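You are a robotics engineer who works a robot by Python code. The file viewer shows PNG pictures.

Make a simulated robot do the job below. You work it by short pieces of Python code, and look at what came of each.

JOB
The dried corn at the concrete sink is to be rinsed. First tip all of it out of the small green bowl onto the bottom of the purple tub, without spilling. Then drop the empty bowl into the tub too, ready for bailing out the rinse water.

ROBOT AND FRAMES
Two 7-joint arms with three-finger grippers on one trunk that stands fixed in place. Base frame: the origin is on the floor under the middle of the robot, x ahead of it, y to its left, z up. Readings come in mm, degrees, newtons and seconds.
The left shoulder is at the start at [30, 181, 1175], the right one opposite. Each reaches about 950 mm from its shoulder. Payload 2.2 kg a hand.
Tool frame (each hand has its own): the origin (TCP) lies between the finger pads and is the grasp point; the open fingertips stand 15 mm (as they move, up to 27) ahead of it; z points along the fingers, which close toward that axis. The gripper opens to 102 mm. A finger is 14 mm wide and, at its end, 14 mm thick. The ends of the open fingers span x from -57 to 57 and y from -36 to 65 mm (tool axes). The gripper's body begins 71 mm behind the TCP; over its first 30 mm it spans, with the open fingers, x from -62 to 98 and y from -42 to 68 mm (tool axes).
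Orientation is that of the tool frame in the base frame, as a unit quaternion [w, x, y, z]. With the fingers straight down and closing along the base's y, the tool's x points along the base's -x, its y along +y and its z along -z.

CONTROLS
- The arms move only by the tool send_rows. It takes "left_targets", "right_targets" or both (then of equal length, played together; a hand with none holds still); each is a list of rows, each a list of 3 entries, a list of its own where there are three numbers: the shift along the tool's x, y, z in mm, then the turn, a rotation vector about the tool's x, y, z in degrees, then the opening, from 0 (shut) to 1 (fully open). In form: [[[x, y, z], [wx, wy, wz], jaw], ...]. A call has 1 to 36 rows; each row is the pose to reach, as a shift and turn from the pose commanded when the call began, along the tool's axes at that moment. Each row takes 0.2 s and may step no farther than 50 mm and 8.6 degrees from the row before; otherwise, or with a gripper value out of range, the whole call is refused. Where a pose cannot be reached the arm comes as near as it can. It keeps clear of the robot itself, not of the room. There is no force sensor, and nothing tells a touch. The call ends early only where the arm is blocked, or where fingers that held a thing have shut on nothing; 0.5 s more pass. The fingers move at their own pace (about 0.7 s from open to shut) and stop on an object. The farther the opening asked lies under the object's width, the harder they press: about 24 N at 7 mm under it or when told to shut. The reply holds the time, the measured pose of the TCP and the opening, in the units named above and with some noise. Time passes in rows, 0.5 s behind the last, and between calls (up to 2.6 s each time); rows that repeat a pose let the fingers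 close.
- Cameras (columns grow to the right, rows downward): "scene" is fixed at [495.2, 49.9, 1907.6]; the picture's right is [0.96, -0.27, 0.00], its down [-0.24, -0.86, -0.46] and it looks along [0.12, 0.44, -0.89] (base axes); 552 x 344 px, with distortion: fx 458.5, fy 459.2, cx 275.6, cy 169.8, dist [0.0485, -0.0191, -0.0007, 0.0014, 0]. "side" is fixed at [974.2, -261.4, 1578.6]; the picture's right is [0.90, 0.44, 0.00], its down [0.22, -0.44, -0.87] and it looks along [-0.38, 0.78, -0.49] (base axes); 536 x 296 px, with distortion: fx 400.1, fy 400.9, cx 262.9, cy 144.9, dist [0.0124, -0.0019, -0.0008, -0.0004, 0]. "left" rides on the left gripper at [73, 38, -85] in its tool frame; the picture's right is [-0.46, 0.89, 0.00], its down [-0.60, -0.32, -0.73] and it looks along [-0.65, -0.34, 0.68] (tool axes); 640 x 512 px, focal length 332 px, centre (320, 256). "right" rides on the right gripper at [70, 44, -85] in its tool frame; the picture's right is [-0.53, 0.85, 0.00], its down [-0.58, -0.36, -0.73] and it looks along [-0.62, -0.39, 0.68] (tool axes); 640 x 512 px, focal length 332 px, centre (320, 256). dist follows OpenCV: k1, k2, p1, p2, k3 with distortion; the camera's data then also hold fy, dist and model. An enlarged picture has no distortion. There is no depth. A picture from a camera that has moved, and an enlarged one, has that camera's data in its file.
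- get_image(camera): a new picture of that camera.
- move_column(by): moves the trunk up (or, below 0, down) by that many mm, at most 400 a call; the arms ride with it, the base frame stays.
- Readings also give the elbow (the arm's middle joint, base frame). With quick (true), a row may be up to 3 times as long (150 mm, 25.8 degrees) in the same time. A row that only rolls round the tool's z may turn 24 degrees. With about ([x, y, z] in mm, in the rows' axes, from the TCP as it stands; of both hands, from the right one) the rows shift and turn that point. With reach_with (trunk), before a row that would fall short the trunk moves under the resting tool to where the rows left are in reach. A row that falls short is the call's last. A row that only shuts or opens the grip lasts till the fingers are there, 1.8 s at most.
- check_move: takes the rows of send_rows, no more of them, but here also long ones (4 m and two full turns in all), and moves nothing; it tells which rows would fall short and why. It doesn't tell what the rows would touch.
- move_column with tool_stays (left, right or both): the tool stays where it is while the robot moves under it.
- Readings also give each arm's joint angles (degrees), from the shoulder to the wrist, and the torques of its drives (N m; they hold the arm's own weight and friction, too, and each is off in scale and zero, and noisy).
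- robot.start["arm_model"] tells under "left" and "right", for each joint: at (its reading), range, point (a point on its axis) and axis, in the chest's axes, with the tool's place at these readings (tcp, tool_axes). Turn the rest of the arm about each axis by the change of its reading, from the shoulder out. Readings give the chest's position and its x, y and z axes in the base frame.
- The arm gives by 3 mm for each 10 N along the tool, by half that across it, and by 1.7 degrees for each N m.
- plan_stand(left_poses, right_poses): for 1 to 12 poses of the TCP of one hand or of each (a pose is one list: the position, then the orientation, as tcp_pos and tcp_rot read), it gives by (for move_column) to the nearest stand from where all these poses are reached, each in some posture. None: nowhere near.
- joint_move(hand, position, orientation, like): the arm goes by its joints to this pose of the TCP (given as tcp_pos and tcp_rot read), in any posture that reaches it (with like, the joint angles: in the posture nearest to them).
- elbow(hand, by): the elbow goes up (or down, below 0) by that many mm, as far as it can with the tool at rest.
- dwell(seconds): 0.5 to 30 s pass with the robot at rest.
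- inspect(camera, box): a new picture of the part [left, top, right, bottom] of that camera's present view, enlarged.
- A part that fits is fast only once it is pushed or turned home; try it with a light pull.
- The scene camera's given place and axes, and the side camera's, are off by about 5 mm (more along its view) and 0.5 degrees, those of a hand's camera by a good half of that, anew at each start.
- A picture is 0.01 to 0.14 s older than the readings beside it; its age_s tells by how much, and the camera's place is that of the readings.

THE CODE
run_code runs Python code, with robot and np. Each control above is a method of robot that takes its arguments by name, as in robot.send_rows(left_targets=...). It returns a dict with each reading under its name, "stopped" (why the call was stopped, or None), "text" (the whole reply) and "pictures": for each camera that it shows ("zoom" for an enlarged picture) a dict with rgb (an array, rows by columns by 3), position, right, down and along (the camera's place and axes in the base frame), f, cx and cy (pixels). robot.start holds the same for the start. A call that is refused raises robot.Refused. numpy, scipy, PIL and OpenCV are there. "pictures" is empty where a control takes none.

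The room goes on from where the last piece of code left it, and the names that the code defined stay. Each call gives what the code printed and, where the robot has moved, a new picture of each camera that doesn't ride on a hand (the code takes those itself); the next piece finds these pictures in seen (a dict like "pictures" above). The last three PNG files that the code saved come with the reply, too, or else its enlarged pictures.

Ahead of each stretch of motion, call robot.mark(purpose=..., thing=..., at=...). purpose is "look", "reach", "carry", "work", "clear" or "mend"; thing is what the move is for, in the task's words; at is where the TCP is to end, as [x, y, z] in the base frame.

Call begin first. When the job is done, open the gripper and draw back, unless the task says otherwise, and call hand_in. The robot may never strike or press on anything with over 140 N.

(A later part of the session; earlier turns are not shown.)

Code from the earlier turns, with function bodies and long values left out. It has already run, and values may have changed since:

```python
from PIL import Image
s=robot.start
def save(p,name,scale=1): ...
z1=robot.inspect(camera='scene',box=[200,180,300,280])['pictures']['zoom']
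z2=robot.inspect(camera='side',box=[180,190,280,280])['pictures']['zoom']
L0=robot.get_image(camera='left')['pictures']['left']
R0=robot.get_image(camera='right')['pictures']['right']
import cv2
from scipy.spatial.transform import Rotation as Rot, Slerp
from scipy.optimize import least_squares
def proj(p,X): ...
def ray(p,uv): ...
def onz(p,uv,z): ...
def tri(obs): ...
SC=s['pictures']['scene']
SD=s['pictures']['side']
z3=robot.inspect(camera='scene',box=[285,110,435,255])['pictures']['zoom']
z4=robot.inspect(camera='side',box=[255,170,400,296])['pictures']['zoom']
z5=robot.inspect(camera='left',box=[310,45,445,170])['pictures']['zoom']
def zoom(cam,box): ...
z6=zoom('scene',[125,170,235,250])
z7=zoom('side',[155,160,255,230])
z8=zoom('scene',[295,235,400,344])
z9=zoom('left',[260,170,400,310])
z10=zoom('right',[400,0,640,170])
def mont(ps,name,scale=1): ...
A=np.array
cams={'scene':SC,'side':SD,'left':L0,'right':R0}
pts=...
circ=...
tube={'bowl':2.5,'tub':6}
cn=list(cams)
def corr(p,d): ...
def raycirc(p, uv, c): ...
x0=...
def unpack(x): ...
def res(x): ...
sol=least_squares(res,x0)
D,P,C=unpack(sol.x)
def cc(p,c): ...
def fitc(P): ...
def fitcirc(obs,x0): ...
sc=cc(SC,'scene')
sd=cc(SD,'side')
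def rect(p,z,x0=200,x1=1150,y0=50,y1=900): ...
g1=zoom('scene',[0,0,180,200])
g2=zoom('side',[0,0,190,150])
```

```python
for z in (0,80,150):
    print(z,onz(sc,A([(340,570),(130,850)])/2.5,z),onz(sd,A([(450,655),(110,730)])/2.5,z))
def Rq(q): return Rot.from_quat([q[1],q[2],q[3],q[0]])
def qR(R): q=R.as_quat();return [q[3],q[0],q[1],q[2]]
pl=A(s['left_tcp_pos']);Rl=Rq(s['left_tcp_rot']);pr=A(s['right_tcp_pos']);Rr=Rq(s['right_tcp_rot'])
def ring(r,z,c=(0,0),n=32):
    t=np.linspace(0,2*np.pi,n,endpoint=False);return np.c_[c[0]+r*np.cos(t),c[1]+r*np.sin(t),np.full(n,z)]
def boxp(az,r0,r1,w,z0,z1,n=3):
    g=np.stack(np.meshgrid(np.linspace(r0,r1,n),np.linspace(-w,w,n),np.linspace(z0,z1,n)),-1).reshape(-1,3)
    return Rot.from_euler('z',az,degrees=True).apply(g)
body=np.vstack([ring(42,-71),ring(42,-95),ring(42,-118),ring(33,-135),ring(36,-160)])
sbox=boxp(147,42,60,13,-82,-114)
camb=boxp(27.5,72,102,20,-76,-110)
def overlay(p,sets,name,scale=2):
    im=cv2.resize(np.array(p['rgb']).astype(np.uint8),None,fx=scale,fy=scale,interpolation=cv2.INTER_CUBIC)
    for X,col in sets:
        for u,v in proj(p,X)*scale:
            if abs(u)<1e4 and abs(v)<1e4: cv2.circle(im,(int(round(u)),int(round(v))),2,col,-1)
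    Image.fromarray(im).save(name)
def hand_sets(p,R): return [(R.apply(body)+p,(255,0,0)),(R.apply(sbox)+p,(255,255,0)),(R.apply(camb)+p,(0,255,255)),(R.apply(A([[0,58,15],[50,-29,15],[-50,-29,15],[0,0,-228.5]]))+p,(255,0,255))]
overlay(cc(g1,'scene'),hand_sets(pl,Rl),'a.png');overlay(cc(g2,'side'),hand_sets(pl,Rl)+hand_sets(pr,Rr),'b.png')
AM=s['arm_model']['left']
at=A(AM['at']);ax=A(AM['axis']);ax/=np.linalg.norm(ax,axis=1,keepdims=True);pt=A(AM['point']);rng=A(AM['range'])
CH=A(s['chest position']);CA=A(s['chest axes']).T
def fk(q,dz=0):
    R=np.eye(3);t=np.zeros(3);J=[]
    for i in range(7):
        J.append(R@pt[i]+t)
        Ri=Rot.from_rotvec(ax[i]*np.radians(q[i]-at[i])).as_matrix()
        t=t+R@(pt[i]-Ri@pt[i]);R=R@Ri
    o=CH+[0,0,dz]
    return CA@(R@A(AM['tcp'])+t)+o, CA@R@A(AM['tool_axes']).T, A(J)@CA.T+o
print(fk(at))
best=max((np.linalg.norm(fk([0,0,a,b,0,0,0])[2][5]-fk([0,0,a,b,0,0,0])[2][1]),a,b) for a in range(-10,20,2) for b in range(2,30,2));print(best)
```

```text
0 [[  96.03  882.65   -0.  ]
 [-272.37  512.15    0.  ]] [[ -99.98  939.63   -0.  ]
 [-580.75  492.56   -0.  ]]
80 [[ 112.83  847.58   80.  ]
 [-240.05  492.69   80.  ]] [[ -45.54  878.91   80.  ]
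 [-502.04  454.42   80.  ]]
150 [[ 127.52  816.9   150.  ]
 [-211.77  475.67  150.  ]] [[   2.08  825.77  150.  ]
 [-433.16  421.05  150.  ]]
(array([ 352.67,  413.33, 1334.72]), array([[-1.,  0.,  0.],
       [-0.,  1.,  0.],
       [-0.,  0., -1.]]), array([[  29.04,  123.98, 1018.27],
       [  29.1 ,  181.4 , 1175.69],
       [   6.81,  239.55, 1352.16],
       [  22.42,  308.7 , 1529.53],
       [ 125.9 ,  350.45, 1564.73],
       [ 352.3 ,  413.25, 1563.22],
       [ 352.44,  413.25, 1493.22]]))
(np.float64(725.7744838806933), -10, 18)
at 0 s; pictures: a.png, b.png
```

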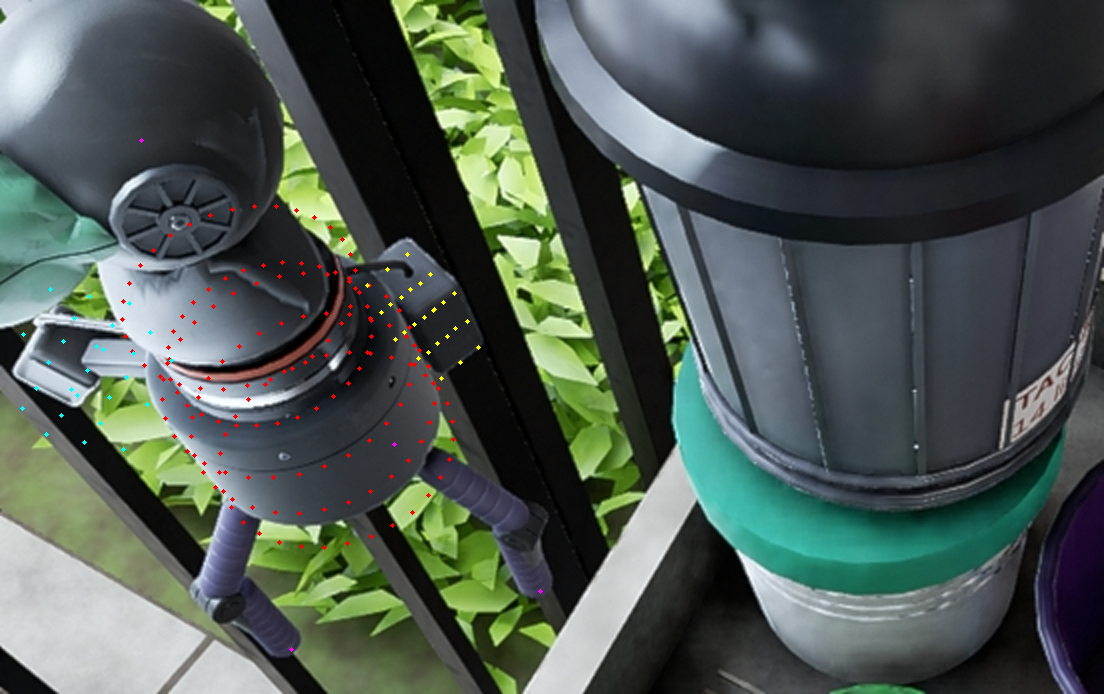

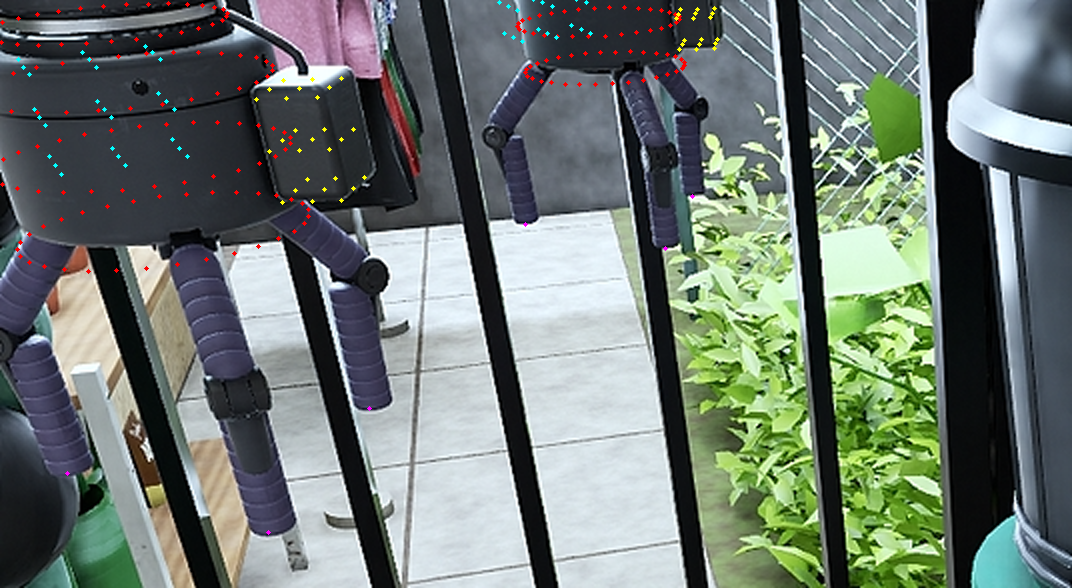

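```python
BC=A([536.5,426,872.3]);TC=A([795,444,995.]);SL=18
def Rz(a): return Rot.from_euler('z',a,degrees=True)
def Ry(a): return Rot.from_euler('y',a,degrees=True)
def Rx(a): return Rot.from_euler('x',a,degrees=True)
cs,sn=np.cos(np.radians(SL)),np.sin(np.radians(SL))
def grip(out_az,depth=16):
    y=A([-cs,0,sn]);z=A([-sn,0,-cs]);x=np.cross(y,z)
    R=Rot.from_matrix(np.c_[x,y,z])*Rz(270-out_az)
    wall=A([78.6,0,0])+depth*z
    p=wall-2.5*y if out_az in(30,150,270) else wall+3.1*y
    return p,R
bowlpts=np.vstack([ring(83,0),ring(81,3),ring(72,-25),ring(64,-50),ring(57,-75),ring(30,-75)])
def fingers(w):
    r=w/2+7;P=[]
    for a in(90,210,330):
        for rr,zz in[(r,19),(r,5),(r+3,-8),(r+9,-18),((r+9+32)/2,-45),(32,-70)]:
            P.append(Rz(a).apply([rr,0,zz]))
    return A(P)
def seg2(P,a,b):
    a=A(a,float);b=A(b,float);t=np.clip(((P-a)@(b-a))/((b-a)@(b-a)),0,1)
    return np.linalg.norm(P-a-t[:,None]*(b-a),axis=1)
def rz(P,c): return np.c_[np.linalg.norm(P[:,:2]-A(c)[:2],axis=1),P[:,2]]
def solid(P,c,r0,z0,r1,z1):
    Q=rz(P,c);d=np.minimum.reduce([seg2(Q,(r0,z0),(r1,z1)),seg2(Q,(0,z1),(r1,z1)),seg2(Q,(0,z0),(r0,z0))])
    ins=(Q[:,1]>z0)&(Q[:,1]<z1)&(Q[:,0]<r0+(r1-r0)*(Q[:,1]-z0)/(z1-z0))
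    return np.where(ins,-d,d)
NW=A([0.6797,0.7335])
def obst(P):
    Q=rz(P,TC);n=(P[:,:2]-[702,163.4])@NW
    dx=np.maximum(n,-35-n);dz=P[:,2]-909
    return {'tub':np.minimum(seg2(Q,(106,800),(130,995))-2,np.linalg.norm(Q-[134,995],axis=1)-7),
     'floor':P[:,2]-797,
     'front':np.where((dx<0)&(dz<0),np.maximum(dx,dz),np.hypot(np.maximum(dx,0),np.maximum(dz,0))),
     'bucket':np.minimum(solid(P,(593,635),103,797,122,1000),solid(P,(593,635),130,997,130,1035)),
     'bin':np.minimum.reduce([solid(P,(610,651),118,1030,143,1345),solid(P,(614,655),161,1340,161,1375),solid(P,(614,655),148,1375,110,1520)]),
     'bottle':np.minimum.reduce([solid(P,(730.6,258.5),20,1000,20,1052),solid(P,(730.6,258.5),45,797,45,975),solid(P,(730.6,258.5),45,975,20,1020)]),
     'tap':np.minimum(seg2(P,(970,460,1103),(1013,460,1105)),seg2(P,(995,436,1005),(1013,460,1090)))-15,
     'fence':(P[:,:2]-[130,815])@A([0.71,-0.70])-20}
def clear(p,R,J=None,bowl=None,w=10):
    parts={'body':(R.apply(body)+p,0),'box':(R.apply(sbox)+p,0),'cam':(R.apply(camb)+p,0),'fing':(R.apply(fingers(w))+p,8),'wrist':(R.apply([[0,0,-195],[0,0,-228.5]])+p,50)}
    if J is not None: parts['arm']=(np.vstack([np.linspace(J[4],J[5],8),np.linspace(J[3],J[4],4)]),55)
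    if bowl is not None: parts['bowl']=(bowl[1].apply(bowlpts)+bowl[0],0)
    out=[]
    for k,(X,r) in parts.items():
        for o,d in obst(X).items(): out.append((round(float(d.min()-r)),k,o))
    return sorted(out)
TOFF=pl-fk(at)[0]
def ik(p,R,q0,dz=0,lim=False):
    def f(q):
        a,M,_=fk(q,dz)
        return np.r_[a+TOFF-p,300*(Rot.from_matrix(M)*R.inv()).as_rotvec(),0.002*(q-q0),0.05*(q[2]-0)]
    r=least_squares(f,q0,xtol=1e-6,ftol=1e-6,max_nfev=40);return r.x,np.linalg.norm(r.fun[:6])
def pourpose(L,psi,th,al):
    R=Rz(psi)*Ry(th)*Rz(-al);return A(L)-R.apply(Rz(al).apply([80,0,0])),R
def tool(B,G): return B[0]+B[1].apply(G[0]),B[1]*G[1]
def interp(a,b,n):
    sl=Slerp([0,1],Rot.concatenate([a[1],b[1]]));return [(a[0]+(b[0]-a[0])*t,sl(t)) for t in np.linspace(0,1,n+1)[1:]]
for out in(270,150):
    G=grip(out);print('OUT',out)
    keys=[(BC,Rz(145)),(BC+[0,-20,220],Rz(145)),pourpose([790,420,1050],-110,30,108),pourpose([793,440,960],-117,75,125),pourpose([798,450,955],-120,115,130),(A([795,444,1095]),Rz(175)),(A([812,450,900]),Rz(195)*Ry(-6))]
    q=at.copy();prev=(pl,Rl)
    for B in keys:
        T=tool(B,G)
        for p,R in interp(prev,T,4):
            q,e=ik(p,R,q);print('  ',q.round(0),round(e,1))
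        print(T[0],clear(*T,fk(q)[2],B)[:4]);prev=T
```

```text
OUT 270
   [ 22.  -4.   0. 107. -19.  65. -48.] 0.0
   [ 30.   6.   0. 114. -17.  42. -83.] 0.0
   [  37.   21.    0.  113.   -8.   26. -126.] 0.0
   [  42.   39.    0.  102.    8.   22. -176.] 0.0
[474.22 469.61 856.31] [(-15, 'cam', 'bucket'), (-3, 'bowl', 'front'), (0, 'bowl', 'floor'), (23, 'bowl', 'bucket')]
   [  40.   32.   -0.  104.    5.   26. -172.] 0.0
   [  38.   26.   -0.  105.    3.   31. -168.] 0.0
   [  35.   20.   -0.  105.    2.   37. -164.] 0.0
   [  33.   15.   -0.  104.    0.   44. -161.] 0.0
[ 474.22  449.61 1076.31] [(12, 'cam', 'bin'), (43, 'bowl', 'bucket'), (50, 'bowl', 'bin'), (54, 'arm', 'bin')]
   [  29.   22.   -0.   93.   -8.   43. -153.] 0.0
   [  25.   30.   -0.   80.  -17.   43. -148.] 0.0
   [  23.   40.   -0.   64.  -24.   46. -145.] 0.0
   [  21.   53.   -0.   40.  -28.   51. -147.] 0.0
[ 755.44  536.47 1087.9 ] [(-11, 'arm', 'bin'), (-7, 'wrist', 'bin'), (3, 'body', 'bin'), (23, 'fing', 'bin')]
   [  19.   49.    0.   54.  -47.   41. -137.] 0.0
   [  17.   47.    0.   64.  -71.   35. -120.] 0.0
   [  16.   47.    0.   72.  -98.   36. -103.] 0.0
   [  16.   47.    0.   77. -120.   41.  -89.] 0.0
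[ 759.04  510.54 1075.26] [(27, 'bowl', 'tub'), (50, 'body', 'bin'), (57, 'box', 'tub'), (58, 'fing', 'bin')]
   [  15.   49.    0.   83. -134.   52.  -79.] 0.0
   [  14.   51.    0.   87. -143.   64.  -75.] 0.0
   [  15.   54.    0.   89. -151.   75.  -73.] 0.0
   [  15.   58.    0.   89. -157.   86.  -74.] 0.0
[ 727.57  444.5  1078.56] [(-3, 'box', 'tub'), (15, 'body', 'tub'), (21, 'cam', 'bottle'), (36, 'fing', 'tub')]
   [   9.   51.   -0.   87. -128.   69.  -68.] 0.0
   [  8.  46.  -0.  78. -94.  54. -77.] 0.0
   [ 12.  45.  -0.  65. -51.  49. -98.] 0.0
   [  19.   48.   -0.   50.  -12.   59. -113.] 0.0
[ 719.26  450.63 1079.01] [(2, 'arm', 'bin'), (9, 'wrist', 'bin'), (19, 'cam', 'bin'), (36, 'body', 'bin')]
   [  19.   52.    0.   51.  -15.   56. -106.] 0.0
   [ 20.  56.   0.  50. -17.  54. -99.] 0.0
   [ 20.  61.   0.  47. -20.  53. -93.] 0.0
   [ 20.  68.  -0.  41. -22.  53. -87.] 0.0
[737.35 430.   892.05] [(3, 'body', 'tub'), (14, 'cam', 'tub'), (15, 'bowl', 'tub'), (21, 'fing', 'tub')]
OUT 150
   [ 24.  -0.   0. 102. -14.  72.   7.] 0.0
   [ 32.  10.   0. 107.  -8.  54.  29.] 0.0
   [ 38.  24.   0. 107.  -2.  37.  48.] 0.0
   [ 42.  39.   0. 102.   8.  22.  64.] 0.0
[474.22 469.61 856.31] [(-3, 'bowl', 'front'), (0, 'bowl', 'floor'), (23, 'bowl', 'bucket'), (26, 'cam', 'front')]
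   [ 40.  32.  -0. 104.   5.  26.  68.] 0.0
   [ 38.  26.  -0. 105.   3.  31.  72.] 0.0
   [ 35.  20.  -0. 105.   2.  37.  76.] 0.0
   [ 33.  15.  -0. 104.   0.  44.  79.] 0.0
[ 474.22  449.61 1076.31] [(43, 'bowl', 'bucket'), (50, 'bowl', 'bin'), (54, 'arm', 'bin'), (57, 'wrist', 'bin')]
   [29. 22. -0. 93. -8. 43. 87.] 0.0
   [ 25.  30.  -0.  80. -17.  43.  92.] 0.0
   [ 23.  40.  -0.  64. -24.  45.  95.] 0.0
   [ 21.  53.  -0.  40. -28.  51.  93.] 0.0
[ 755.44  536.47 1087.9 ] [(-16, 'box', 'bin'), (-11, 'arm', 'bin'), (-7, 'wrist', 'bin'), (3, 'body', 'bin')]
   [ 19.  49.   0.  54. -47.  41. 103.] 0.0
   [ 17.  47.   0.  64. -71.  35. 120.] 0.0
   [ 16.  47.   0.  72. -98.  36. 137.] 0.0
   [  16.   47.    0.   77. -120.   41.  151.] 0.0
[ 759.04  510.54 1075.26] [(14, 'cam', 'tub'), (27, 'bowl', 'tub'), (35, 'box', 'bin'), (50, 'body', 'bin')]
   [  15.   49.    0.   83. -134.   52.  161.] 0.0
   [  14.   51.    0.   87. -143.   64.  165.] 0.0
   [  15.   54.    0.   89. -151.   75.  167.] 0.0
   [  15.   58.    0.   89. -157.   86.  166.] 0.0
[ 727.57  444.5  1078.56] [(-5, 'cam', 'tub'), (15, 'body', 'tub'), (36, 'fing', 'tub'), (46, 'bowl', 'tub')]
   [   9.   51.   -0.   87. -128.   69.  172.] 0.0
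   [  8.  46.  -0.  78. -94.  54. 163.] 0.0
   [ 12.  45.  -0.  65. -51.  49. 142.] 0.0
   [ 19.  48.  -0.  50. -12.  59. 127.] 0.0
[ 719.26  450.63 1079.01] [(2, 'arm', 'bin'), (9, 'wrist', 'bin'), (36, 'body', 'bin'), (50, 'fing', 'bin')]
   [ 19.  52.   0.  51. -15.  56. 134.] 0.0
   [ 20.  56.   0.  50. -17.  54. 141.] 0.0
   [ 20.  61.   0.  47. -20.  53. 147.] 0.0
   [ 20.  68.  -0.  41. -22.  53. 153.] 0.0
[737.35 430.   892.05] [(-5, 'box', 'tub'), (3, 'body', 'tub'), (15, 'bowl', 'tub'), (21, 'fing', 'tub')]
at 0 s; pictures: none, as the robot has not moved
```

```python
import time
def Km(a): return A([[0,-a[2],a[1]],[a[2],0,-a[0]],[-a[1],a[0],0]])
KS=[Km(a) for a in ax]
DZ=0
def fkv(Q):
    n=len(Q);R=np.tile(np.eye(3),(n,1,1));t=np.zeros((n,3));J=[]
    for i in range(7):
        J.append(R@pt[i]+t);a=np.radians(Q[:,i]-at[i])[:,None,None]
        Ri=np.eye(3)+np.sin(a)*KS[i]+(1-np.cos(a))*(KS[i]@KS[i])
        t=t+np.einsum('nij,nj->ni',R,pt[i]-Ri@pt[i]);R=R@Ri
    o=CH+[0,0,DZ]+TOFF
    return (R@A(AM['tcp'])+t)@CA.T+o, CA@R@A(AM['tool_axes']).T, np.stack(J,1)@CA.T+o
G=grip(210)
GR=G[1].as_matrix();Bo_t=-GR.T@G[0]   # bowl origin in tool axes
bowl_t=np.vstack([ring(83,1,n=24),ring(70,-35,n=16),ring(57,-75,n=16)])@GR+Bo_t
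body2=np.vstack([ring(42,-73,n=16),ring(42,-88,n=16),ring(42,-103,n=16),ring(42,-118,n=16),ring(36,-138,n=12),ring(38,-160,n=12)])
PARTS={'bowl':(bowl_t,0),'body':(body2,0),'box':(sbox,0),'cam':(camb,0),'fing':(fingers(10),8),'wrist':(A([[0,0,-195],[0,0,-228.5]]),50)}
def evalQ(Q):
    p,R,J=fkv(Q);n=len(Q)
    Xs=[np.einsum('nij,mj->nmi',R,X)+p[:,None] for X,_ in PARTS.values()]
    tt=np.linspace(0,1,5)[None,:,None];Xs.append(J[:,4:5]*(1-tt)+J[:,5:6]*tt)
    rs=[r for _,r in PARTS.values()]+[55];idx=np.cumsum([0]+[X.shape[1] for X in Xs])
    O=obst(np.concatenate(Xs,1).reshape(-1,3));Cc={}
    for o,d in O.items():
        d=d.reshape(n,-1)
        for i,k in enumerate(list(PARTS)+['arm']): Cc[k,o]=d[:,idx[i]:idx[i+1]].min(1)-rs[i]
    bc=p+R@Bo_t;h=R@GR[2];u=R@GR[0]
    th=np.degrees(np.arccos(np.clip(h[:,2],-1,1)))
    dn=A([0,0,-1.])+h*h[:,2:3];dn/=np.linalg.norm(dn,axis=1,keepdims=True)+1e-9
    return dict(p=p,R=R,bc=bc,h=h,u=u,th=th,lip=bc+80*dn,C=Cc,J=J,al=np.degrees(np.arctan2((np.cross(h,u)*dn).sum(1),(u*dn).sum(1))))
def full(x): x=x.reshape(-1,6);return np.c_[x[:,:2],np.zeros(len(x)),x[:,2:]]
hinge=lambda v:np.maximum(v,0)
MARG={'tub':20,'bottle':35,'bin':40,'bucket':30,'tap':40,'front':15}
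def common(Q,E):
    r=[hinge(MARG[o]-d) for (k,o),d in E['C'].items() if o in MARG]
    r+=[hinge(np.abs(Q[:,4])-152)*2,hinge(np.abs(Q[:,6])-158)*2,hinge(30-Q[:,5])*2,hinge(Q[:,5]-103)*2,hinge(32-Q[:,3])*2]
    return np.stack(r,1)
def show(Q):
    E=evalQ(Q)
    for i in range(len(Q)):
        c=sorted((round(float(d[i])),k,o) for (k,o),d in E['C'].items())[:3]
        print(i,Q[i].round(0),'bc',E['bc'][i].round(0),'th %.0f psi %.0f al %.0f'%(E['th'][i],np.degrees(np.arctan2(E['h'][i,1],E['h'][i,0]))%360,E['al'][i]),'lip',E['lip'][i].round(0),' '.join('%d:%s/%s'%x for x in c))
Tp=tool((BC,Rz(295)),G);q=at.copy()
for p,R in interp((pl,Rl),Tp,6): q,e=ik(p,R,q)
qp=q;show(qp[None])
x=A([15,47,77,-120,41,110.])
for th in(75,90,105,115,125):
    def f(x):
        Q=full(x);E=evalQ(Q)
        return np.r_[common(Q,E).ravel(),3*(E['th']-th),0.3*(E['lip'][0,:2]-TC[:2]),0.1*(E['lip'][0,2]-930)]
    x=least_squares(f,x,max_nfev=60).x;show(full(x))
def f(x):
    Q=full(x);E=evalQ(Q)
    return np.r_[common(Q,E).ravel(),0.4*E['th'],E['C']['bowl','floor']-20]
xr=least_squares(f,A([20,68,41,-22,53,-140.]),max_nfev=60).x;show(full(xr))
```

```text
0 [ 14.  54.   0.  85. -50.  52. -12.] bc [536. 426. 872.] th 0 psi 261 al -34 lip [535. 419. 952.] -2:bowl/front 0:bowl/floor 12:body/front
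0 [  9.  70.   0.  32. -81.  50.  87.] bc [ 808.  458. 1008.] th 75 psi 227 al -158 lip [794. 443. 930.] 19:bowl/tub 46:cam/tub 66:bowl/bucket
0 [  5.  74.   0.  32. -97.  71. 130.] bc [ 795.  444. 1013.] th 90 psi 254 al -178 lip [795. 444. 933.] 20:cam/tub 35:bowl/tub 42:wrist/bottle
0 [   2.   77.    0.   32. -110.   83.  138.] bc [ 791.  424. 1052.] th 105 psi 258 al -179 lip [795. 444. 975.] 26:cam/tub 35:cam/bottle 35:wrist/bottle
0 [   1.   78.    0.   32. -119.   90.  147.] bc [ 794.  415. 1083.] th 115 psi 263 al 172 lip [ 798.  448. 1010.] 34:cam/bottle 34:wrist/bottle 35:cam/tub
0 [  -0.   80.    0.   32. -128.   96.  154.] bc [ 796.  400. 1112.] th 125 psi 267 al 163 lip [ 798.  445. 1046.] 34:cam/bottle 34:wrist/bottle 42:body/bottle
0 [  20.   71.    0.   34.  -16.   58. -138.] bc [811. 457. 903.] th 10 psi 66 al -142 lip [843. 528. 890.] 13:bowl/tub 14:body/tub 14:box/tub
at 0 s; pictures: none, as the robot has not moved
```

```python
for q7 in (60,110,150):
  x=A([14,47,77,-125,41,q7*1.])
  for th in(75,90,105,115,125):
    def f(x):
        Q=full(x);E=evalQ(Q)
        return np.r_[common(Q,E).ravel(),3*(E['th']-th),0.3*(E['lip'][0,:2]-TC[:2]),0.1*(E['lip'][0,2]-930),hinge(72-x[2])]
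    x=least_squares(f,x,max_nfev=60).x;show(full(x))
```

```text
0 [  11.   56.    0.   71. -140.   30.   91.] bc [ 813.  448. 1017.] th 75 psi 187 al -116 lip [792. 445. 940.] 20:bowl/tub 35:body/bottle 35:wrist/bottle
0 [  12.   52.    0.   74. -131.   42.  155.] bc [ 795.  444. 1012.] th 90 psi 219 al -178 lip [795. 444. 932.] 20:cam/tub 35:bowl/tub 62:cam/bottle
0 [   7.   54.    0.   78. -136.   66.  158.] bc [ 782.  429. 1047.] th 105 psi 226 al -173 lip [796. 444. 969.] 20:cam/tub 43:cam/bottle 44:wrist/bottle
0 [   6.   56.    0.   80. -141.   79.  158.] bc [ 772.  420. 1067.] th 115 psi 228 al -169 lip [795. 445. 994.] 19:cam/tub 35:wrist/bottle 37:cam/bottle
0 [   7.   56.    0.   86. -152.   88.  158.] bc [ 759.  413. 1085.] th 125 psi 221 al -161 lip [ 794.  443. 1019.] 19:cam/tub 35:body/bottle 43:wrist/bottle
0 [  11.   56.    0.   71. -140.   30.   91.] bc [ 813.  448. 1017.] th 75 psi 187 al -116 lip [792. 445. 940.] 20:bowl/tub 35:body/bottle 35:wrist/bottle
0 [  12.   52.    0.   74. -131.   42.  155.] bc [ 795.  444. 1012.] th 90 psi 219 al -178 lip [795. 444. 932.] 20:cam/tub 35:bowl/tub 62:cam/bottle
0 [   7.   54.    0.   78. -136.   66.  158.] bc [ 782.  429. 1047.] th 105 psi 226 al -173 lip [796. 444. 969.] 20:cam/tub 43:cam/bottle 44:wrist/bottle
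0 [   6.   56.    0.   80. -141.   79.  158.] bc [ 772.  420. 1067.] th 115 psi 228 al -169 lip [795. 445. 994.] 19:cam/tub 35:wrist/bottle 37:cam/bottle
0 [   7.   56.    0.   86. -152.   88.  158.] bc [ 759.  413. 1085.] th 125 psi 221 al -161 lip [ 794.  443. 1019.] 19:cam/tub 35:body/bottle 43:wrist/bottle
0 [  16.   50.    0.   68. -104.   30.  158.] bc [ 797.  455. 1019.] th 75 psi 228 al 155 lip [784. 440. 942.] 24:bowl/tub 51:box/bin 53:cam/tub
0 [  13.   51.    0.   76. -136.   39.  158.] bc [ 795.  444. 1012.] th 90 psi 215 al -178 lip [795. 444. 932.] 20:cam/tub 35:bowl/tub 67:bowl/bucket
0 [   6.   57.    0.   74. -130.   69.  158.] bc [ 783.  429. 1045.] th 105 psi 233 al -176 lip [795. 445. 968.] 20:cam/tub 35:cam/bottle 35:wrist/bottle
0 [   6.   56.    0.   80. -141.   79.  158.] bc [ 772.  420. 1067.] th 115 psi 228 al -169 lip [795. 445. 994.] 19:cam/tub 35:wrist/bottle 37:cam/bottle
0 [   7.   56.    0.   86. -152.   88.  158.] bc [ 759.  413. 1085.] th 125 psi 221 al -161 lip [ 794.  443. 1019.] 19:cam/tub 35:body/bottle 43:wrist/bottle
at 0 s; pictures: none, as the robot has not moved
```

```python
def setgrip(Gn):
    global G,GR,Bo_t,bowl_t
    G=Gn;GR=G[1].as_matrix();Bo_t=-GR.T@G[0]
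    bowl_t=np.vstack([ring(83,1,n=24),ring(70,-35,n=16),ring(57,-75,n=16)])@GR+Bo_t
    PARTS['bowl']=(bowl_t,0)
for out in(150,210,270):
  setgrip(grip(out));print('OUT',out)
  for az in(285,295):
    Tp=tool((BC,Rz(az)),G);q=at.copy()
    for p,R in interp((pl,Rl),Tp,4): q,e=ik(p,R,q)
    show(q[None])
  x=A([11,56,71,-140,30,91.+out-210])
  for th in(75,90,105,115,125):
    def f(x):
        Q=full(x);E=evalQ(Q)
        return np.r_[common(Q,E).ravel(),3*(E['th']-th),0.3*(E['lip'][0,:2]-TC[:2]),0.1*(E['lip'][0,2]-930),hinge(72-x[2]),0.5*(E['al']+130)]
    x=least_squares(f,x,max_nfev=60).x;show(full(x))
  def f(x):
    Q=full(x);E=evalQ(Q)
    return np.r_[common(Q,E).ravel(),0.4*E['th'],E['C']['bowl','floor']-20]
  for d in(-40,0,40):
    xr=least_squares(f,A([20,68,41,-22,53,-140.+out-210+d]),max_nfev=60).x;show(full(xr))
```

```text
OUT 150
0 [ 13.  52.   0.  91. -55.  48. -75.] bc [536. 426. 872.] th 0 psi 12 al 87 lip [537. 426. 952.] -3:bowl/front -2:fing/front 0:bowl/floor
0 [ 14.  55.   0.  85. -50.  52. -71.] bc [536. 426. 872.] th 0 psi 34 al 99 lip [537. 426. 952.] -2:bowl/front 0:bowl/floor 7:fing/front
0 [  11.   56.    0.   70. -132.   30.   33.] bc [ 805.  445. 1005.] th 75 psi 191 al -125 lip [785. 441. 928.] 24:bowl/tub 35:body/bottle 36:wrist/bottle
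0 [  11.   54.    0.   79. -152.   44.   62.] bc [ 795.  446. 1021.] th 90 psi 194 al -131 lip [795. 446. 941.] 34:bowl/tub 35:body/bottle 39:wrist/bottle
0 [   9.   54.    0.   83. -152.   65.   71.] bc [ 776.  440. 1059.] th 105 psi 204 al -134 lip [794. 448. 982.] 34:body/bottle 39:wrist/bottle 54:arm/bottle
0 [   7.   55.    0.   84. -152.   78.   75.] bc [ 762.  430. 1080.] th 115 psi 209 al -137 lip [ 791.  447. 1007.] 34:body/bottle 38:wrist/bottle 54:arm/bottle
0 [   5.   58.    0.   82. -152.   90.   76.] bc [ 752.  418. 1107.] th 125 psi 214 al -138 lip [ 789.  444. 1041.] 34:body/bottle 35:wrist/bottle 51:arm/bottle
0 [  15.   72.    0.   40.  -41.   58. -161.] bc [792. 465. 898.] th 7 psi 328 al 101 lip [860. 423. 888.] -1:body/tub 0:box/tub 9:fing/tub
0 [  18.   77.    0.   31.  -22.   34. -160.] bc [873. 472. 912.] th 25 psi 159 al -76 lip [805. 497. 878.] 4:bowl/tub 11:box/tub 17:wrist/tub
0 [  21.   75.    0.   31.  -38.   49. -158.] bc [803. 557. 898.] th 7 psi 207 al -30 lip [732. 522. 888.] 1:bowl/tub 17:wrist/tub 18:body/tub
OUT 210
0 [ 14.  52.   0.  91. -55.  48. -15.] bc [536. 426. 872.] th 0 psi 251 al -34 lip [534. 419. 952.] -3:bowl/front 0:bowl/floor 6:body/front
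0 [ 14.  54.   0.  85. -50.  52. -12.] bc [536. 426. 872.] th 0 psi 260 al -35 lip [535. 419. 952.] -2:bowl/front 0:bowl/floor 12:body/front
0 [  11.   56.    0.   70. -132.   30.   93.] bc [ 806.  445. 1005.] th 75 psi 191 al -125 lip [786. 441. 928.] 24:bowl/tub 27:cam/tub 37:wrist/bottle
0 [  11.   53.    0.   79. -152.   44.  121.] bc [ 796.  445. 1032.] th 90 psi 194 al -130 lip [796. 444. 952.] 20:cam/tub 37:bowl/tub 39:body/bottle
0 [   9.   54.    0.   83. -152.   66.  129.] bc [ 775.  438. 1064.] th 105 psi 204 al -132 lip [794. 447. 987.] 20:cam/tub 35:body/bottle 38:wrist/bottle
0 [   7.   56.    0.   83. -152.   78.  134.] bc [ 764.  432. 1086.] th 115 psi 210 al -136 lip [ 793.  448. 1014.] 24:cam/tub 34:body/bottle 35:wrist/bottle
0 [   6.   58.    0.   83. -153.   90.  137.] bc [ 749.  419. 1106.] th 124 psi 214 al -138 lip [ 786.  445. 1040.] 29:cam/tub 34:body/bottle 35:wrist/bottle
0 [  19.   71.    0.   37.  -21.   50. -167.] bc [835. 407. 898.] th 5 psi 292 al 117 lip [866. 334. 891.] -1:box/tub 0:bowl/tub 15:body/tub
0 [  20.   71.    0.   34.  -16.   58. -138.] bc [811. 457. 903.] th 10 psi 66 al -142 lip [843. 528. 890.] 13:bowl/tub 14:body/tub 14:box/tub
0 [  19.   72.    0.   32.  -13.   60. -113.] bc [801. 458. 907.] th 18 psi 95 al -136 lip [794. 534. 883.] 17:body/tub 19:bowl/tub 21:bowl/floor
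OUT 270
0 [ 13.  52.   0.  91. -55.  48.  45.] bc [537. 426. 872.] th 0 psi 316 al 31 lip [542. 421. 952.] -3:bowl/front -2:fing/front 0:bowl/floor
0 [ 14.  55.   0.  85. -50.  52.  49.] bc [537. 426. 872.] th 0 psi 325 al 30 lip [543. 422. 952.] -2:bowl/front 0:bowl/floor 7:fing/front
0 [  14.   56.    0.   73. -145.   29.  155.] bc [800. 469. 997.] th 74 psi 187 al -116 lip [778. 466. 920.] 0:cam/tub 12:bowl/tub 33:body/tub
0 [   7.   58.    0.   67. -130.   52.  159.] bc [ 793.  455. 1064.] th 90 psi 208 al -124 lip [793. 455. 984.] 23:cam/tub 33:cam/bottle 42:wrist/bottle
0 [   3.   61.    0.   67. -137.   72.  160.] bc [ 773.  437. 1118.] th 104 psi 215 al -116 lip [ 790.  448. 1041.] 34:cam/bottle 35:wrist/bottle 39:cam/tub
0 [   2.   62.    0.   66. -142.   83.  160.] bc [ 760.  422. 1150.] th 114 psi 217 al -112 lip [ 786.  442. 1077.] 34:wrist/bottle 35:cam/bottle 40:arm/bottle
0 [   1.   64.    0.   66. -147.   93.  161.] bc [ 744.  406. 1176.] th 124 psi 218 al -110 lip [ 779.  433. 1109.] 34:wrist/bottle 36:cam/bottle 40:arm/bottle
0 [  19.   69.    0.   36.  -33.   58. -123.] bc [810. 436. 909.] th 22 psi 289 al 132 lip [834. 366. 879.] 15:body/tub 18:bowl/tub 21:bowl/floor
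0 [ 19.  73.   0.  31. -21.  63. -80.] bc [813. 449. 902.] th 10 psi 27 al -176 lip [883. 485. 888.] 11:body/tub 15:bowl/tub 19:cam/tub
0 [ 15.  63.   0.  50. -42.  42.  73.] bc [712. 450. 911.] th 38 psi 190 al -142 lip [650. 439. 862.] 1:bowl/tub 3:cam/tub 15:body/tub
at 0 s; pictures: none, as the robot has not moved
```

```python
for out,azs,q7 in((150,(140,150),140),(270,(305,317),-100)):
  setgrip(grip(out));print('OUT',out)
  for az in azs:
    Tp=tool((BC,Rz(az)),G);q=at.copy()
    for p,R in interp((pl,Rl),Tp,4): q,e=ik(p,R,q)
    print(q.round(0),clear(*Tp,fk(q)[2],None,40)[:4])
  x=A([16,47,77,-120,41,q7*1.])
  for th in(45,60,75,90,105,115,125):
    def f(x):
        Q=full(x);E=evalQ(Q)
        return np.r_[common(Q,E).ravel(),3*(E['th']-th),0.3*(E['lip'][0,:2]-TC[:2]),0.1*(E['lip'][0,2]-930),0.1*(E['al']-140)]
    x=least_squares(f,x,max_nfev=60).x;show(full(x))
  def f(x):
    Q=full(x);E=evalQ(Q)
    return np.r_[common(Q,E).ravel(),0.4*E['th'],E['C']['bowl','floor']-20,hinge(np.linalg.norm(E['bc'][0,:2]-TC[:2])-25)]
  for az in(150,175,200):
    q,e=ik(*tool((A([805,448,902]),Rz(az)*Ry(-8)),G),A([20,68,0,41,-22,53,q7*1.]))
    xr=least_squares(f,np.delete(q,2),max_nfev=60).x;show(full(xr));E=evalQ(full(xr));print('   grip az',np.degrees(np.arctan2(E['u'][0,1],E['u'][0,0]))%360)
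```

```text
OUT 150
[42. 40.  0. 99.  7. 25. 59.] [(22, 'wrist', 'bucket'), (27, 'cam', 'front'), (29, 'fing', 'floor'), (33, 'body', 'bucket')]
[ 41.  38.   0. 105.   8.  18.  69.] [(20, 'body', 'front'), (20, 'fing', 'front'), (26, 'cam', 'front'), (29, 'fing', 'floor')]
0 [  22.   55.    0.   80. -104.   20.  148.] bc [749. 399. 873.] th 47 psi 237 al 120 lip [720. 353. 815.] -16:bowl/floor -3:fing/tub -1:body/tub
0 [  18.   57.    0.   73. -101.   39.  147.] bc [771. 445. 898.] th 58 psi 254 al 127 lip [760. 404. 830.] -5:fing/tub -4:box/tub -3:body/tub
0 [  14.   60.    0.   73. -109.   63.  167.] bc [773. 475. 946.] th 73 psi 268 al 118 lip [772. 452. 869.] -7:fing/tub -1:cam/tub 0:body/tub
0 [  12.   58.    0.   76. -124.   69.  160.] bc [789. 457. 992.] th 89 psi 258 al 126 lip [789. 457. 912.] -1:cam/tub 16:body/tub 18:bowl/tub
0 [  11.   58.    0.   82. -136.   82.  158.] bc [ 777.  438. 1013.] th 104 psi 253 al 132 lip [783. 457. 936.] -1:cam/tub 19:body/tub 31:bowl/tub
0 [   9.   56.    0.   86. -147.   79.  118.] bc [ 772.  419. 1031.] th 115 psi 228 al 176 lip [794. 444. 958.] 20:cam/tub 35:body/bottle 42:wrist/bottle
0 [   9.   57.    0.   89. -152.   92.  126.] bc [ 762.  409. 1048.] th 125 psi 232 al 169 lip [790. 445. 983.] 20:cam/tub 35:body/bottle 48:bowl/tub
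0 [ 22.  63.   0.  46. -20.  64. 120.] bc [751. 425. 901.] th 17 psi 344 al 179 lip [824. 403. 878.] -7:fing/tub -1:bowl/tub 0:body/tub
   grip az 164.2236992842743
0 [ 22.  72.   0.  32. -15.  59. 126.] bc [816. 439. 900.] th 6 psi 352 al 178 lip [895. 428. 891.] -2:box/tub 7:body/tub 11:bowl/tub
   grip az 174.8064937427682
0 [ 18.  70.   0.  34. -21.  64. 158.] bc [802. 444. 910.] th 12 psi 21 al -180 lip [875. 472. 893.] 0:box/tub 5:body/tub 18:fing/tub
   grip az 200.42756981558747
OUT 270
[ 14.  57.   0.  78. -45.  57.  52.] [(21, 'body', 'front'), (21, 'fing', 'front'), (24, 'cam', 'front'), (29, 'fing', 'floor')]
[ 15.  61.  -0.  70. -40.  62.  57.] [(19, 'wrist', 'tub'), (21, 'body', 'tub'), (25, 'cam', 'front'), (26, 'box', 'tub')]
0 [  19.   58.    0.   78. -103.   28.  -83.] bc [762. 390. 861.] th 47 psi 246 al 118 lip [740. 340. 802.] -29:bowl/floor -4:fing/tub -2:body/tub
0 [  19.   56.    0.   79. -105.   31. -104.] bc [743. 399. 868.] th 56 psi 242 al 136 lip [722. 359. 802.] -18:bowl/floor -9:fing/tub -2:body/tub
0 [  14.   63.    0.   77. -116.   65.  -66.] bc [768. 442. 910.] th 75 psi 264 al 118 lip [765. 421. 833.] -4:fing/tub -1:body/tub 0:box/tub
0 [  10.   56.    0.   73. -118.   66. -101.] bc [ 795.  444. 1010.] th 90 psi 254 al 140 lip [795. 444. 930.] 33:box/tub 34:bowl/tub 37:wrist/bottle
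0 [  10.   56.    0.   82. -137.   75.  -98.] bc [ 786.  426. 1016.] th 105 psi 244 al 146 lip [795. 444. 939.] 20:box/tub 35:cam/bottle 35:wrist/bottle
0 [  12.   56.    0.   90. -152.   86.  -79.] bc [ 779.  415. 1048.] th 115 psi 242 al 133 lip [795. 445. 975.] 20:box/tub 35:cam/bottle 40:body/tub
0 [  10.   57.    0.   88. -152.   96.  -89.] bc [ 774.  405. 1076.] th 125 psi 244 al 139 lip [ 794.  446. 1011.] 34:cam/bottle 43:box/tub 50:body/bottle
0 [  23.   59.    0.   56.  -28.   41. -148.] bc [765. 413. 906.] th 22 psi 259 al 127 lip [752. 340. 876.] -6:fing/tub -3:body/tub -2:box/tub
   grip az 134.49949399931276
0 [  19.   71.    0.   31.  -28.   62. -119.] bc [810. 436. 908.] th 18 psi 302 al 139 lip [851. 372. 883.] 15:body/tub 17:bowl/tub 22:bowl/floor
   grip az 164.7050378831736
0 [ 18.  72.   0.  31. -25.  64. -89.] bc [812. 447. 904.] th 12 psi 347 al 154 lip [888. 429. 888.] 11:body/tub 16:bowl/tub 23:bowl/floor
   grip az 192.6061062536703
at 0 s; pictures: none, as the robot has not moved
```

```python
setgrip(grip(270))
from scipy.interpolate import CubicSpline,PchipInterpolator
def bpose(k): return A(k[:3],float),Rz(k[5])*Ry(k[4])*Rz(k[3]-k[5])
GA=308
KEYS=A([[536.5,426,872.3,GA,0,245],[538,425,915,GA,0,245],[536,405,990,298,0,245],[562,385,1070,268,0,245],[632,382,1106,228,0,245],[718,392,1106,192,0,245],
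 [772,405,1092,166,15,245],[793,422,1056,142,42,245],[802,445,1026,117,70,245],[797,446,1018,106,90,245],[788,429,1028,102,105,244],[781,417,1046,101,115,243],[775,406,1068,100,125,243]],float)
def solveq(Ts,q):
    Q=[]
    for p,R in Ts:
        q,e=ik(p,R,q);Q.append(q)
        if e>1: print('ik err',e)
    return A(Q)
def dense(K,m=2):
    return PchipInterpolator(np.arange(len(K)),K)(np.arange(0,len(K)-1+1e-6,1/m))
Q=solveq([tool(bpose(k),G) for k in dense(KEYS)],A([14,57,0,78,-45,57,52.]));show(Q)
```

```text
0 [ 15.  58.  -0.  76. -44.  58.  53.] bc [537. 426. 872.] th 0 psi 337 al 29 lip [544. 423. 952.] -2:bowl/front 0:bowl/floor 24:bowl/bucket
1 [ 14.  56.  -0.  76. -43.  59.  53.] bc [538. 426. 890.] th 0 psi 337 al 29 lip [545. 423. 970.] -2:bowl/front 18:bowl/floor 23:bowl/bucket
2 [ 13.  54.  -0.  77. -42.  61.  52.] bc [538. 425. 915.] th 0 psi 337 al 29 lip [545. 422. 995.] 7:bowl/front 21:bowl/bucket 26:box/tub
3 [ 11.  50.  -0.  81. -42.  62.  50.] bc [537. 417. 950.] th 0 psi 334 al 29 lip [ 544.  414. 1029.] 8:bowl/front 25:bowl/bucket 40:fing/front
4 [  8.  44.   0.  86. -42.  62.  46.] bc [536. 405. 990.] th 0 psi 327 al 29 lip [ 542.  401. 1070.] 10:bowl/front 25:bowl/bucket 38:bowl/tub
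5 [  5.  38.  -0.  91. -44.  62.  37.] bc [ 544.  393. 1033.] th 0 psi 314 al 29 lip [ 550.  388. 1113.] 34:bowl/bucket 45:bowl/tub 50:bowl/front
6 [  2.  32.  -0.  97. -46.  59.  23.] bc [ 562.  385. 1070.] th 0 psi 297 al 29 lip [ 565.  378. 1150.] 43:bowl/tub 52:bowl/bucket 67:bowl/bin
7 [  2.  27.  -0. 100. -47.  54.   4.] bc [ 592.  383. 1094.] th 0 psi 277 al 28 lip [ 593.  375. 1174.] 25:bowl/tub 58:bowl/bucket 63:bowl/bin
8 [  4.  25.  -0.  99. -45.  48. -20.] bc [ 632.  382. 1106.] th 0 psi 257 al 29 lip [ 630.  374. 1186.] 29:bowl/tub 63:bowl/bin 67:bowl/bucket
9 [  9.  27.  -0.  94. -37.  44. -48.] bc [ 676.  386. 1106.] th 0 psi 239 al 30 lip [ 672.  379. 1186.] 30:bowl/tub 52:bowl/bottle 66:bowl/bin
10 [ 13.  31.  -0.  84. -26.  44. -78.] bc [ 718.  392. 1106.] th 0 psi 223 al 31 lip [ 712.  386. 1186.] 29:bowl/tub 47:cam/bin 49:bowl/bottle
11 [ 15.  35.  -0.  77. -24.  44. -97.] bc [ 750.  398. 1102.] th 5 psi 245 al 67 lip [ 716.  326. 1094.] 26:bowl/tub 37:cam/bin 52:fing/tub
12 [  16.   38.   -0.   74.  -31.   39. -107.] bc [ 772.  405. 1092.] th 15 psi 245 al 79 lip [ 739.  335. 1071.] 47:bowl/tub 49:cam/bin 52:fing/tub
13 [  16.   41.    0.   74.  -44.   34. -111.] bc [ 785.  413. 1076.] th 27 psi 245 al 91 lip [ 755.  349. 1039.] 44:bowl/tub 58:fing/tub 62:body/bin
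14 [  16.   43.    0.   75.  -68.   30. -106.] bc [ 793.  422. 1056.] th 42 psi 245 al 103 lip [ 768.  368. 1002.] 39:bowl/tub 57:body/bin 61:fing/tub
15 [  16.   46.    0.   74.  -90.   33. -103.] bc [ 799.  436. 1038.] th 57 psi 245 al 117 lip [780. 396. 972.] 40:bowl/tub 55:body/bin 58:fing/tub
16 [  15.   48.    0.   74. -108.   40. -100.] bc [ 802.  445. 1026.] th 70 psi 245 al 128 lip [790. 420. 951.] 30:bowl/tub 56:box/tub 63:fing/tub
17 [  13.   50.    0.   77. -120.   49.  -98.] bc [ 800.  446. 1020.] th 81 psi 245 al 135 lip [795. 434. 941.] 31:bowl/tub 50:box/tub 69:body/tub
18 [  12.   52.    0.   79. -128.   58.  -96.] bc [ 797.  446. 1018.] th 90 psi 245 al 139 lip [797. 446. 938.] 33:bowl/tub 40:box/tub 59:body/tub
19 [  11.   54.    0.   81. -135.   67.  -94.] bc [ 793.  439. 1021.] th 98 psi 245 al 141 lip [798. 449. 942.] 31:box/tub 40:bowl/tub 50:body/tub
20 [  11.   55.    0.   84. -140.   74.  -92.] bc [ 788.  429. 1028.] th 105 psi 244 al 142 lip [797. 448. 951.] 26:box/tub 45:body/tub 45:cam/bottle
21 [  10.   56.    0.   86. -144.   80.  -91.] bc [ 784.  423. 1036.] th 110 psi 243 al 142 lip [797. 447. 961.] 26:box/tub 35:cam/bottle 45:body/tub
22 [  10.   56.    0.   87. -147.   85.  -91.] bc [ 781.  417. 1046.] th 115 psi 243 al 142 lip [796. 447. 973.] 29:box/tub 29:cam/bottle 47:body/tub
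23 [  10.   57.    0.   87. -149.   90.  -91.] bc [ 778.  411. 1056.] th 120 psi 243 al 143 lip [796. 447. 987.] 25:cam/bottle 33:box/tub 47:body/bottle
24 [  10.   58.    0.   87. -152.   95.  -92.] bc [ 775.  406. 1068.] th 125 psi 243 al 143 lip [ 796.  447. 1002.] 24:cam/bottle 39:box/tub 45:body/bottle
at 0 s; pictures: none, as the robot has not moved
```

```python
CMD=[pl.copy(),Rot.from_quat([0,1,0,0])]
def mkrows(Ts,jaws,base=None):
    p0,R0=base or CMD
    if np.isscalar(jaws): jaws=[jaws]*len(Ts)
    return [[R0.inv().apply(p-p0).round(2).tolist(),np.degrees((R0.inv()*R).as_rotvec()).round(3).tolist(),float(j)] for (p,R),j in zip(Ts,jaws)]
def steps(Ts):
    T=[tuple(CMD)]+list(Ts)
    return A([[np.linalg.norm(b[0]-a[0]),np.degrees((a[1].inv()*b[1]).magnitude())] for a,b in zip(T,T[1:])])
def go(Ts,jaws,**kw):
    global last
    last=robot.send_rows(left_targets=mkrows(Ts,jaws),**kw)
    print(last['text'])
    p=A(last['left_tcp_pos']);R=Rq(last['left_tcp_rot'])
    print('stopped',last['stopped'],'err',p-Ts[-1][0],np.degrees((R*Ts[-1][1].inv()).as_rotvec()))
    if last['stopped'] is None: CMD[0],CMD[1]=Ts[-1][0].copy(),Ts[-1][1]
    else: CMD[0],CMD[1]=p,R
    return last
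TG=tool(bpose(KEYS[0]),G);zt=TG[1].apply([0,0,1]);PRE=(TG[0]-75*zt,TG[1])
def bez(P,t): 
    P=[A(p,float) for p in P]
    while len(P)>1: P=[a*(1-t)+b*t for a,b in zip(P,P[1:])]
    return P[0]
ease=lambda t:0.5-0.5*np.cos(np.pi*np.clip(t,0,1))
def arcbez(P,ss):
    tt=np.linspace(0,1,200);X=A([bez(P,t) for t in tt]);L=np.r_[0,np.cumsum(np.linalg.norm(np.diff(X,axis=0),axis=1))]
    return [bez(P,np.interp(s_*L[-1],L,tt)) for s_ in ss]
n=18;ss=ease(np.arange(1,n+1)/n);sl=Slerp([0,1],Rot.concatenate([CMD[1],PRE[1]]))
APP=[(p,sl(s_)) for p,s_ in zip(arcbez([pl,pl+[130,-50,-110],PRE[0]-130*zt,PRE[0]],ss),ss)]
print(steps(APP).max(0),TG[0],PRE[0])
Qa=solveq(APP,at.copy())
for T,q in list(zip(APP,Qa))[1::2]: print(T[0].round(0),q.round(0),clear(*T,fk(q)[2],None,60)[:2])
REL=A([810,442,905,178,14,330.])
chk=[APP[5],APP[10],PRE]+[tool(bpose(k),G) for k in list(KEYS)+[KEYS[9],KEYS[8],KEYS[7],A([795,425,1030,165,20,270]),REL]]
print(robot.check_move(left_targets=mkrows(chk,0.4))['text'])
```

```text
[43.11  3.64] [583.31 366.08 856.31] [597.58 347.82 927.64]
[ 368.  410. 1322.] [ 14.  -5.   0.  92. -20.  88. -13.] [(128, 'box', 'bin'), (145, 'body', 'bin')]
[ 399.  399. 1294.] [ 12.  -1.   0.  93. -22.  84.  -6.] [(114, 'box', 'bin'), (133, 'body', 'bin')]
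[ 444.  382. 1249.] [  9.   6.   0.  94. -25.  79.   5.] [(103, 'box', 'bin'), (123, 'body', 'bin')]
[ 496.  364. 1189.] [  7.  16.   0.  92. -28.  74.  17.] [(109, 'box', 'bin'), (121, 'wrist', 'bin')]
[ 545.  348. 1120.] [  7.  27.   0.  87. -32.  71.  29.] [(130, 'box', 'bin'), (130, 'fing', 'tub')]
[ 581.  339. 1048.] [  7.  38.   0.  81. -35.  69.  38.] [(63, 'fing', 'tub'), (99, 'fing', 'bottle')]
[599. 339. 985.] [  8.  47.   0.  77. -37.  67.  45.] [(33, 'fing', 'tub'), (50, 'fing', 'front')]
[600. 345. 942.] [ 10.  52.   0.  75. -39.  65.  50.] [(23, 'fing', 'front'), (35, 'box', 'tub')]
[598. 348. 928.] [ 10.  53.   0.  75. -40.  64.  51.] [(23, 'fing', 'front'), (27, 'box', 'tub')]
left hand would fall short: row 14, 17 (row 14: the arm is stretched; short by 30.0 mm and 292.0 degrees; another posture of the arm reaches the last pose; with reach_with the robot looks for a place from which the rows are in reach)
at 0 s; pictures: scene, side
```

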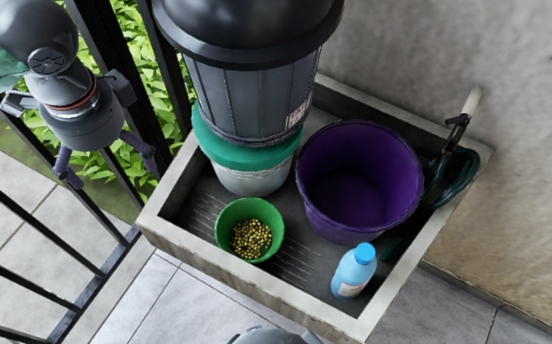

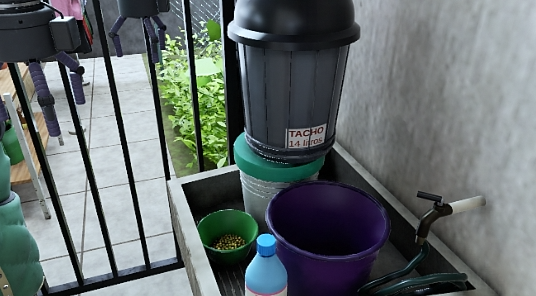

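```python
def mkrows(Ts,jaws,base=None):
    p0,R0=base or CMD
    if np.isscalar(jaws): jaws=[jaws]*len(Ts)
    rows=[];prev=np.zeros(3)
    for (p,R),j in zip(Ts,jaws):
        v=np.degrees((R0.inv()*R).as_rotvec());m=np.linalg.norm(v)
        if m>90:
            v2=v*(m-360)/m
            if np.linalg.norm(v2-prev)<np.linalg.norm(v-prev): v=v2
        prev=v;rows.append([R0.inv().apply(p-p0).round(2).tolist(),v.round(3).tolist(),float(j)])
    return rows
rows=mkrows(chk,0.4);print([round(np.linalg.norm(r[1])) for r in rows])
print(robot.check_move(left_targets=rows)['text'])
```

```text
[10, 28, 42, 42, 42, 33, 18, 46, 80, 108, 138, 165, 176, 180, 182, 184, 176, 165, 138, 110, 93]
every row is in reach
at 0 s; pictures: scene, side
```

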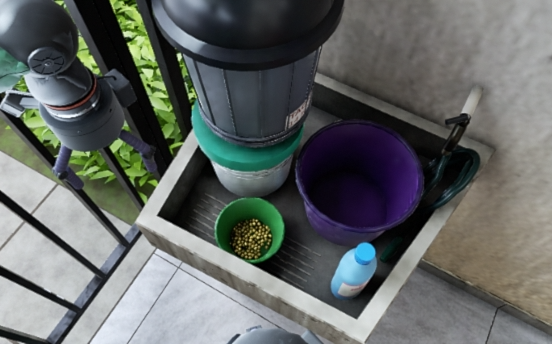

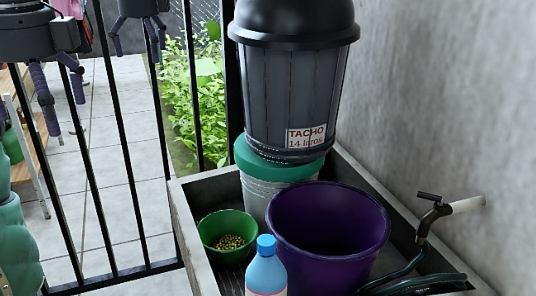

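```python
robot.mark(purpose='reach',thing='small green bowl',at=TG[0].round().tolist())
jw=np.interp(np.arange(1,n+1),[0,10],[1,0.38])
go(APP,jw)
L1=robot.get_image(camera='left')['pictures']['left']
overlay(L1,[(ring(80.1,BC[2],BC[:2],72),(255,0,0)),(ring(54.5,801,BC[:2],48),(255,255,0))],'a.png')
h1=zoom('scene',[195,170,345,290]);h2=zoom('side',[170,150,310,280])
save(h1,'b.png',2);save(h2,'c.png',2)
```

```text
t: 5.0
left_tcp_pos: [595.1, 347.8, 929.6]
left_tcp_rot: [-0.052, -0.32, 0.935, 0.146]
left_gripper_width: 36.8
left_joint angles: [10.5, 45.0, 16.2, 65.2, -39.4, 65.5, 50.1]
left_joint torques: [-8.65, -21.49, -15.24, -5.09, -0.1, 0.33, -0.14]
left_elbow: [341.5, 299.4, 1333.8]
right_tcp_pos: [492.1, 55.6, 1359.5]
right_tcp_rot: [-0.001, 0.0, 1.0, -0.001]
right_gripper_width: 99.3
right_joint angles: [-38.5, 31.7, 3.5, 58.0, -15.8, 99.3, 37.7]
right_joint torques: [-5.65, -19.2, -18.56, -6.52, 0.05, -0.13, 0.11]
right_elbow: [219.9, -143.9, 1496.8]
left joints allow a turn about the tool's z of: [220.0, -120.0]
trunk travel left (down, up): [-259.0, 281.0]
chest position: [5.1, 1.0, 1173.8]
chest axes: [[1.0, 0.0, -0.0035], [0.0, 1.0, -0.0012], [0.0035, 0.0012, 1.0]]
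stopped None err [-2.48 -0.02  1.96] [-0.27  0.06 -0.18]
at 5 s; pictures: scene, side, a.png, b.png, c.png
```

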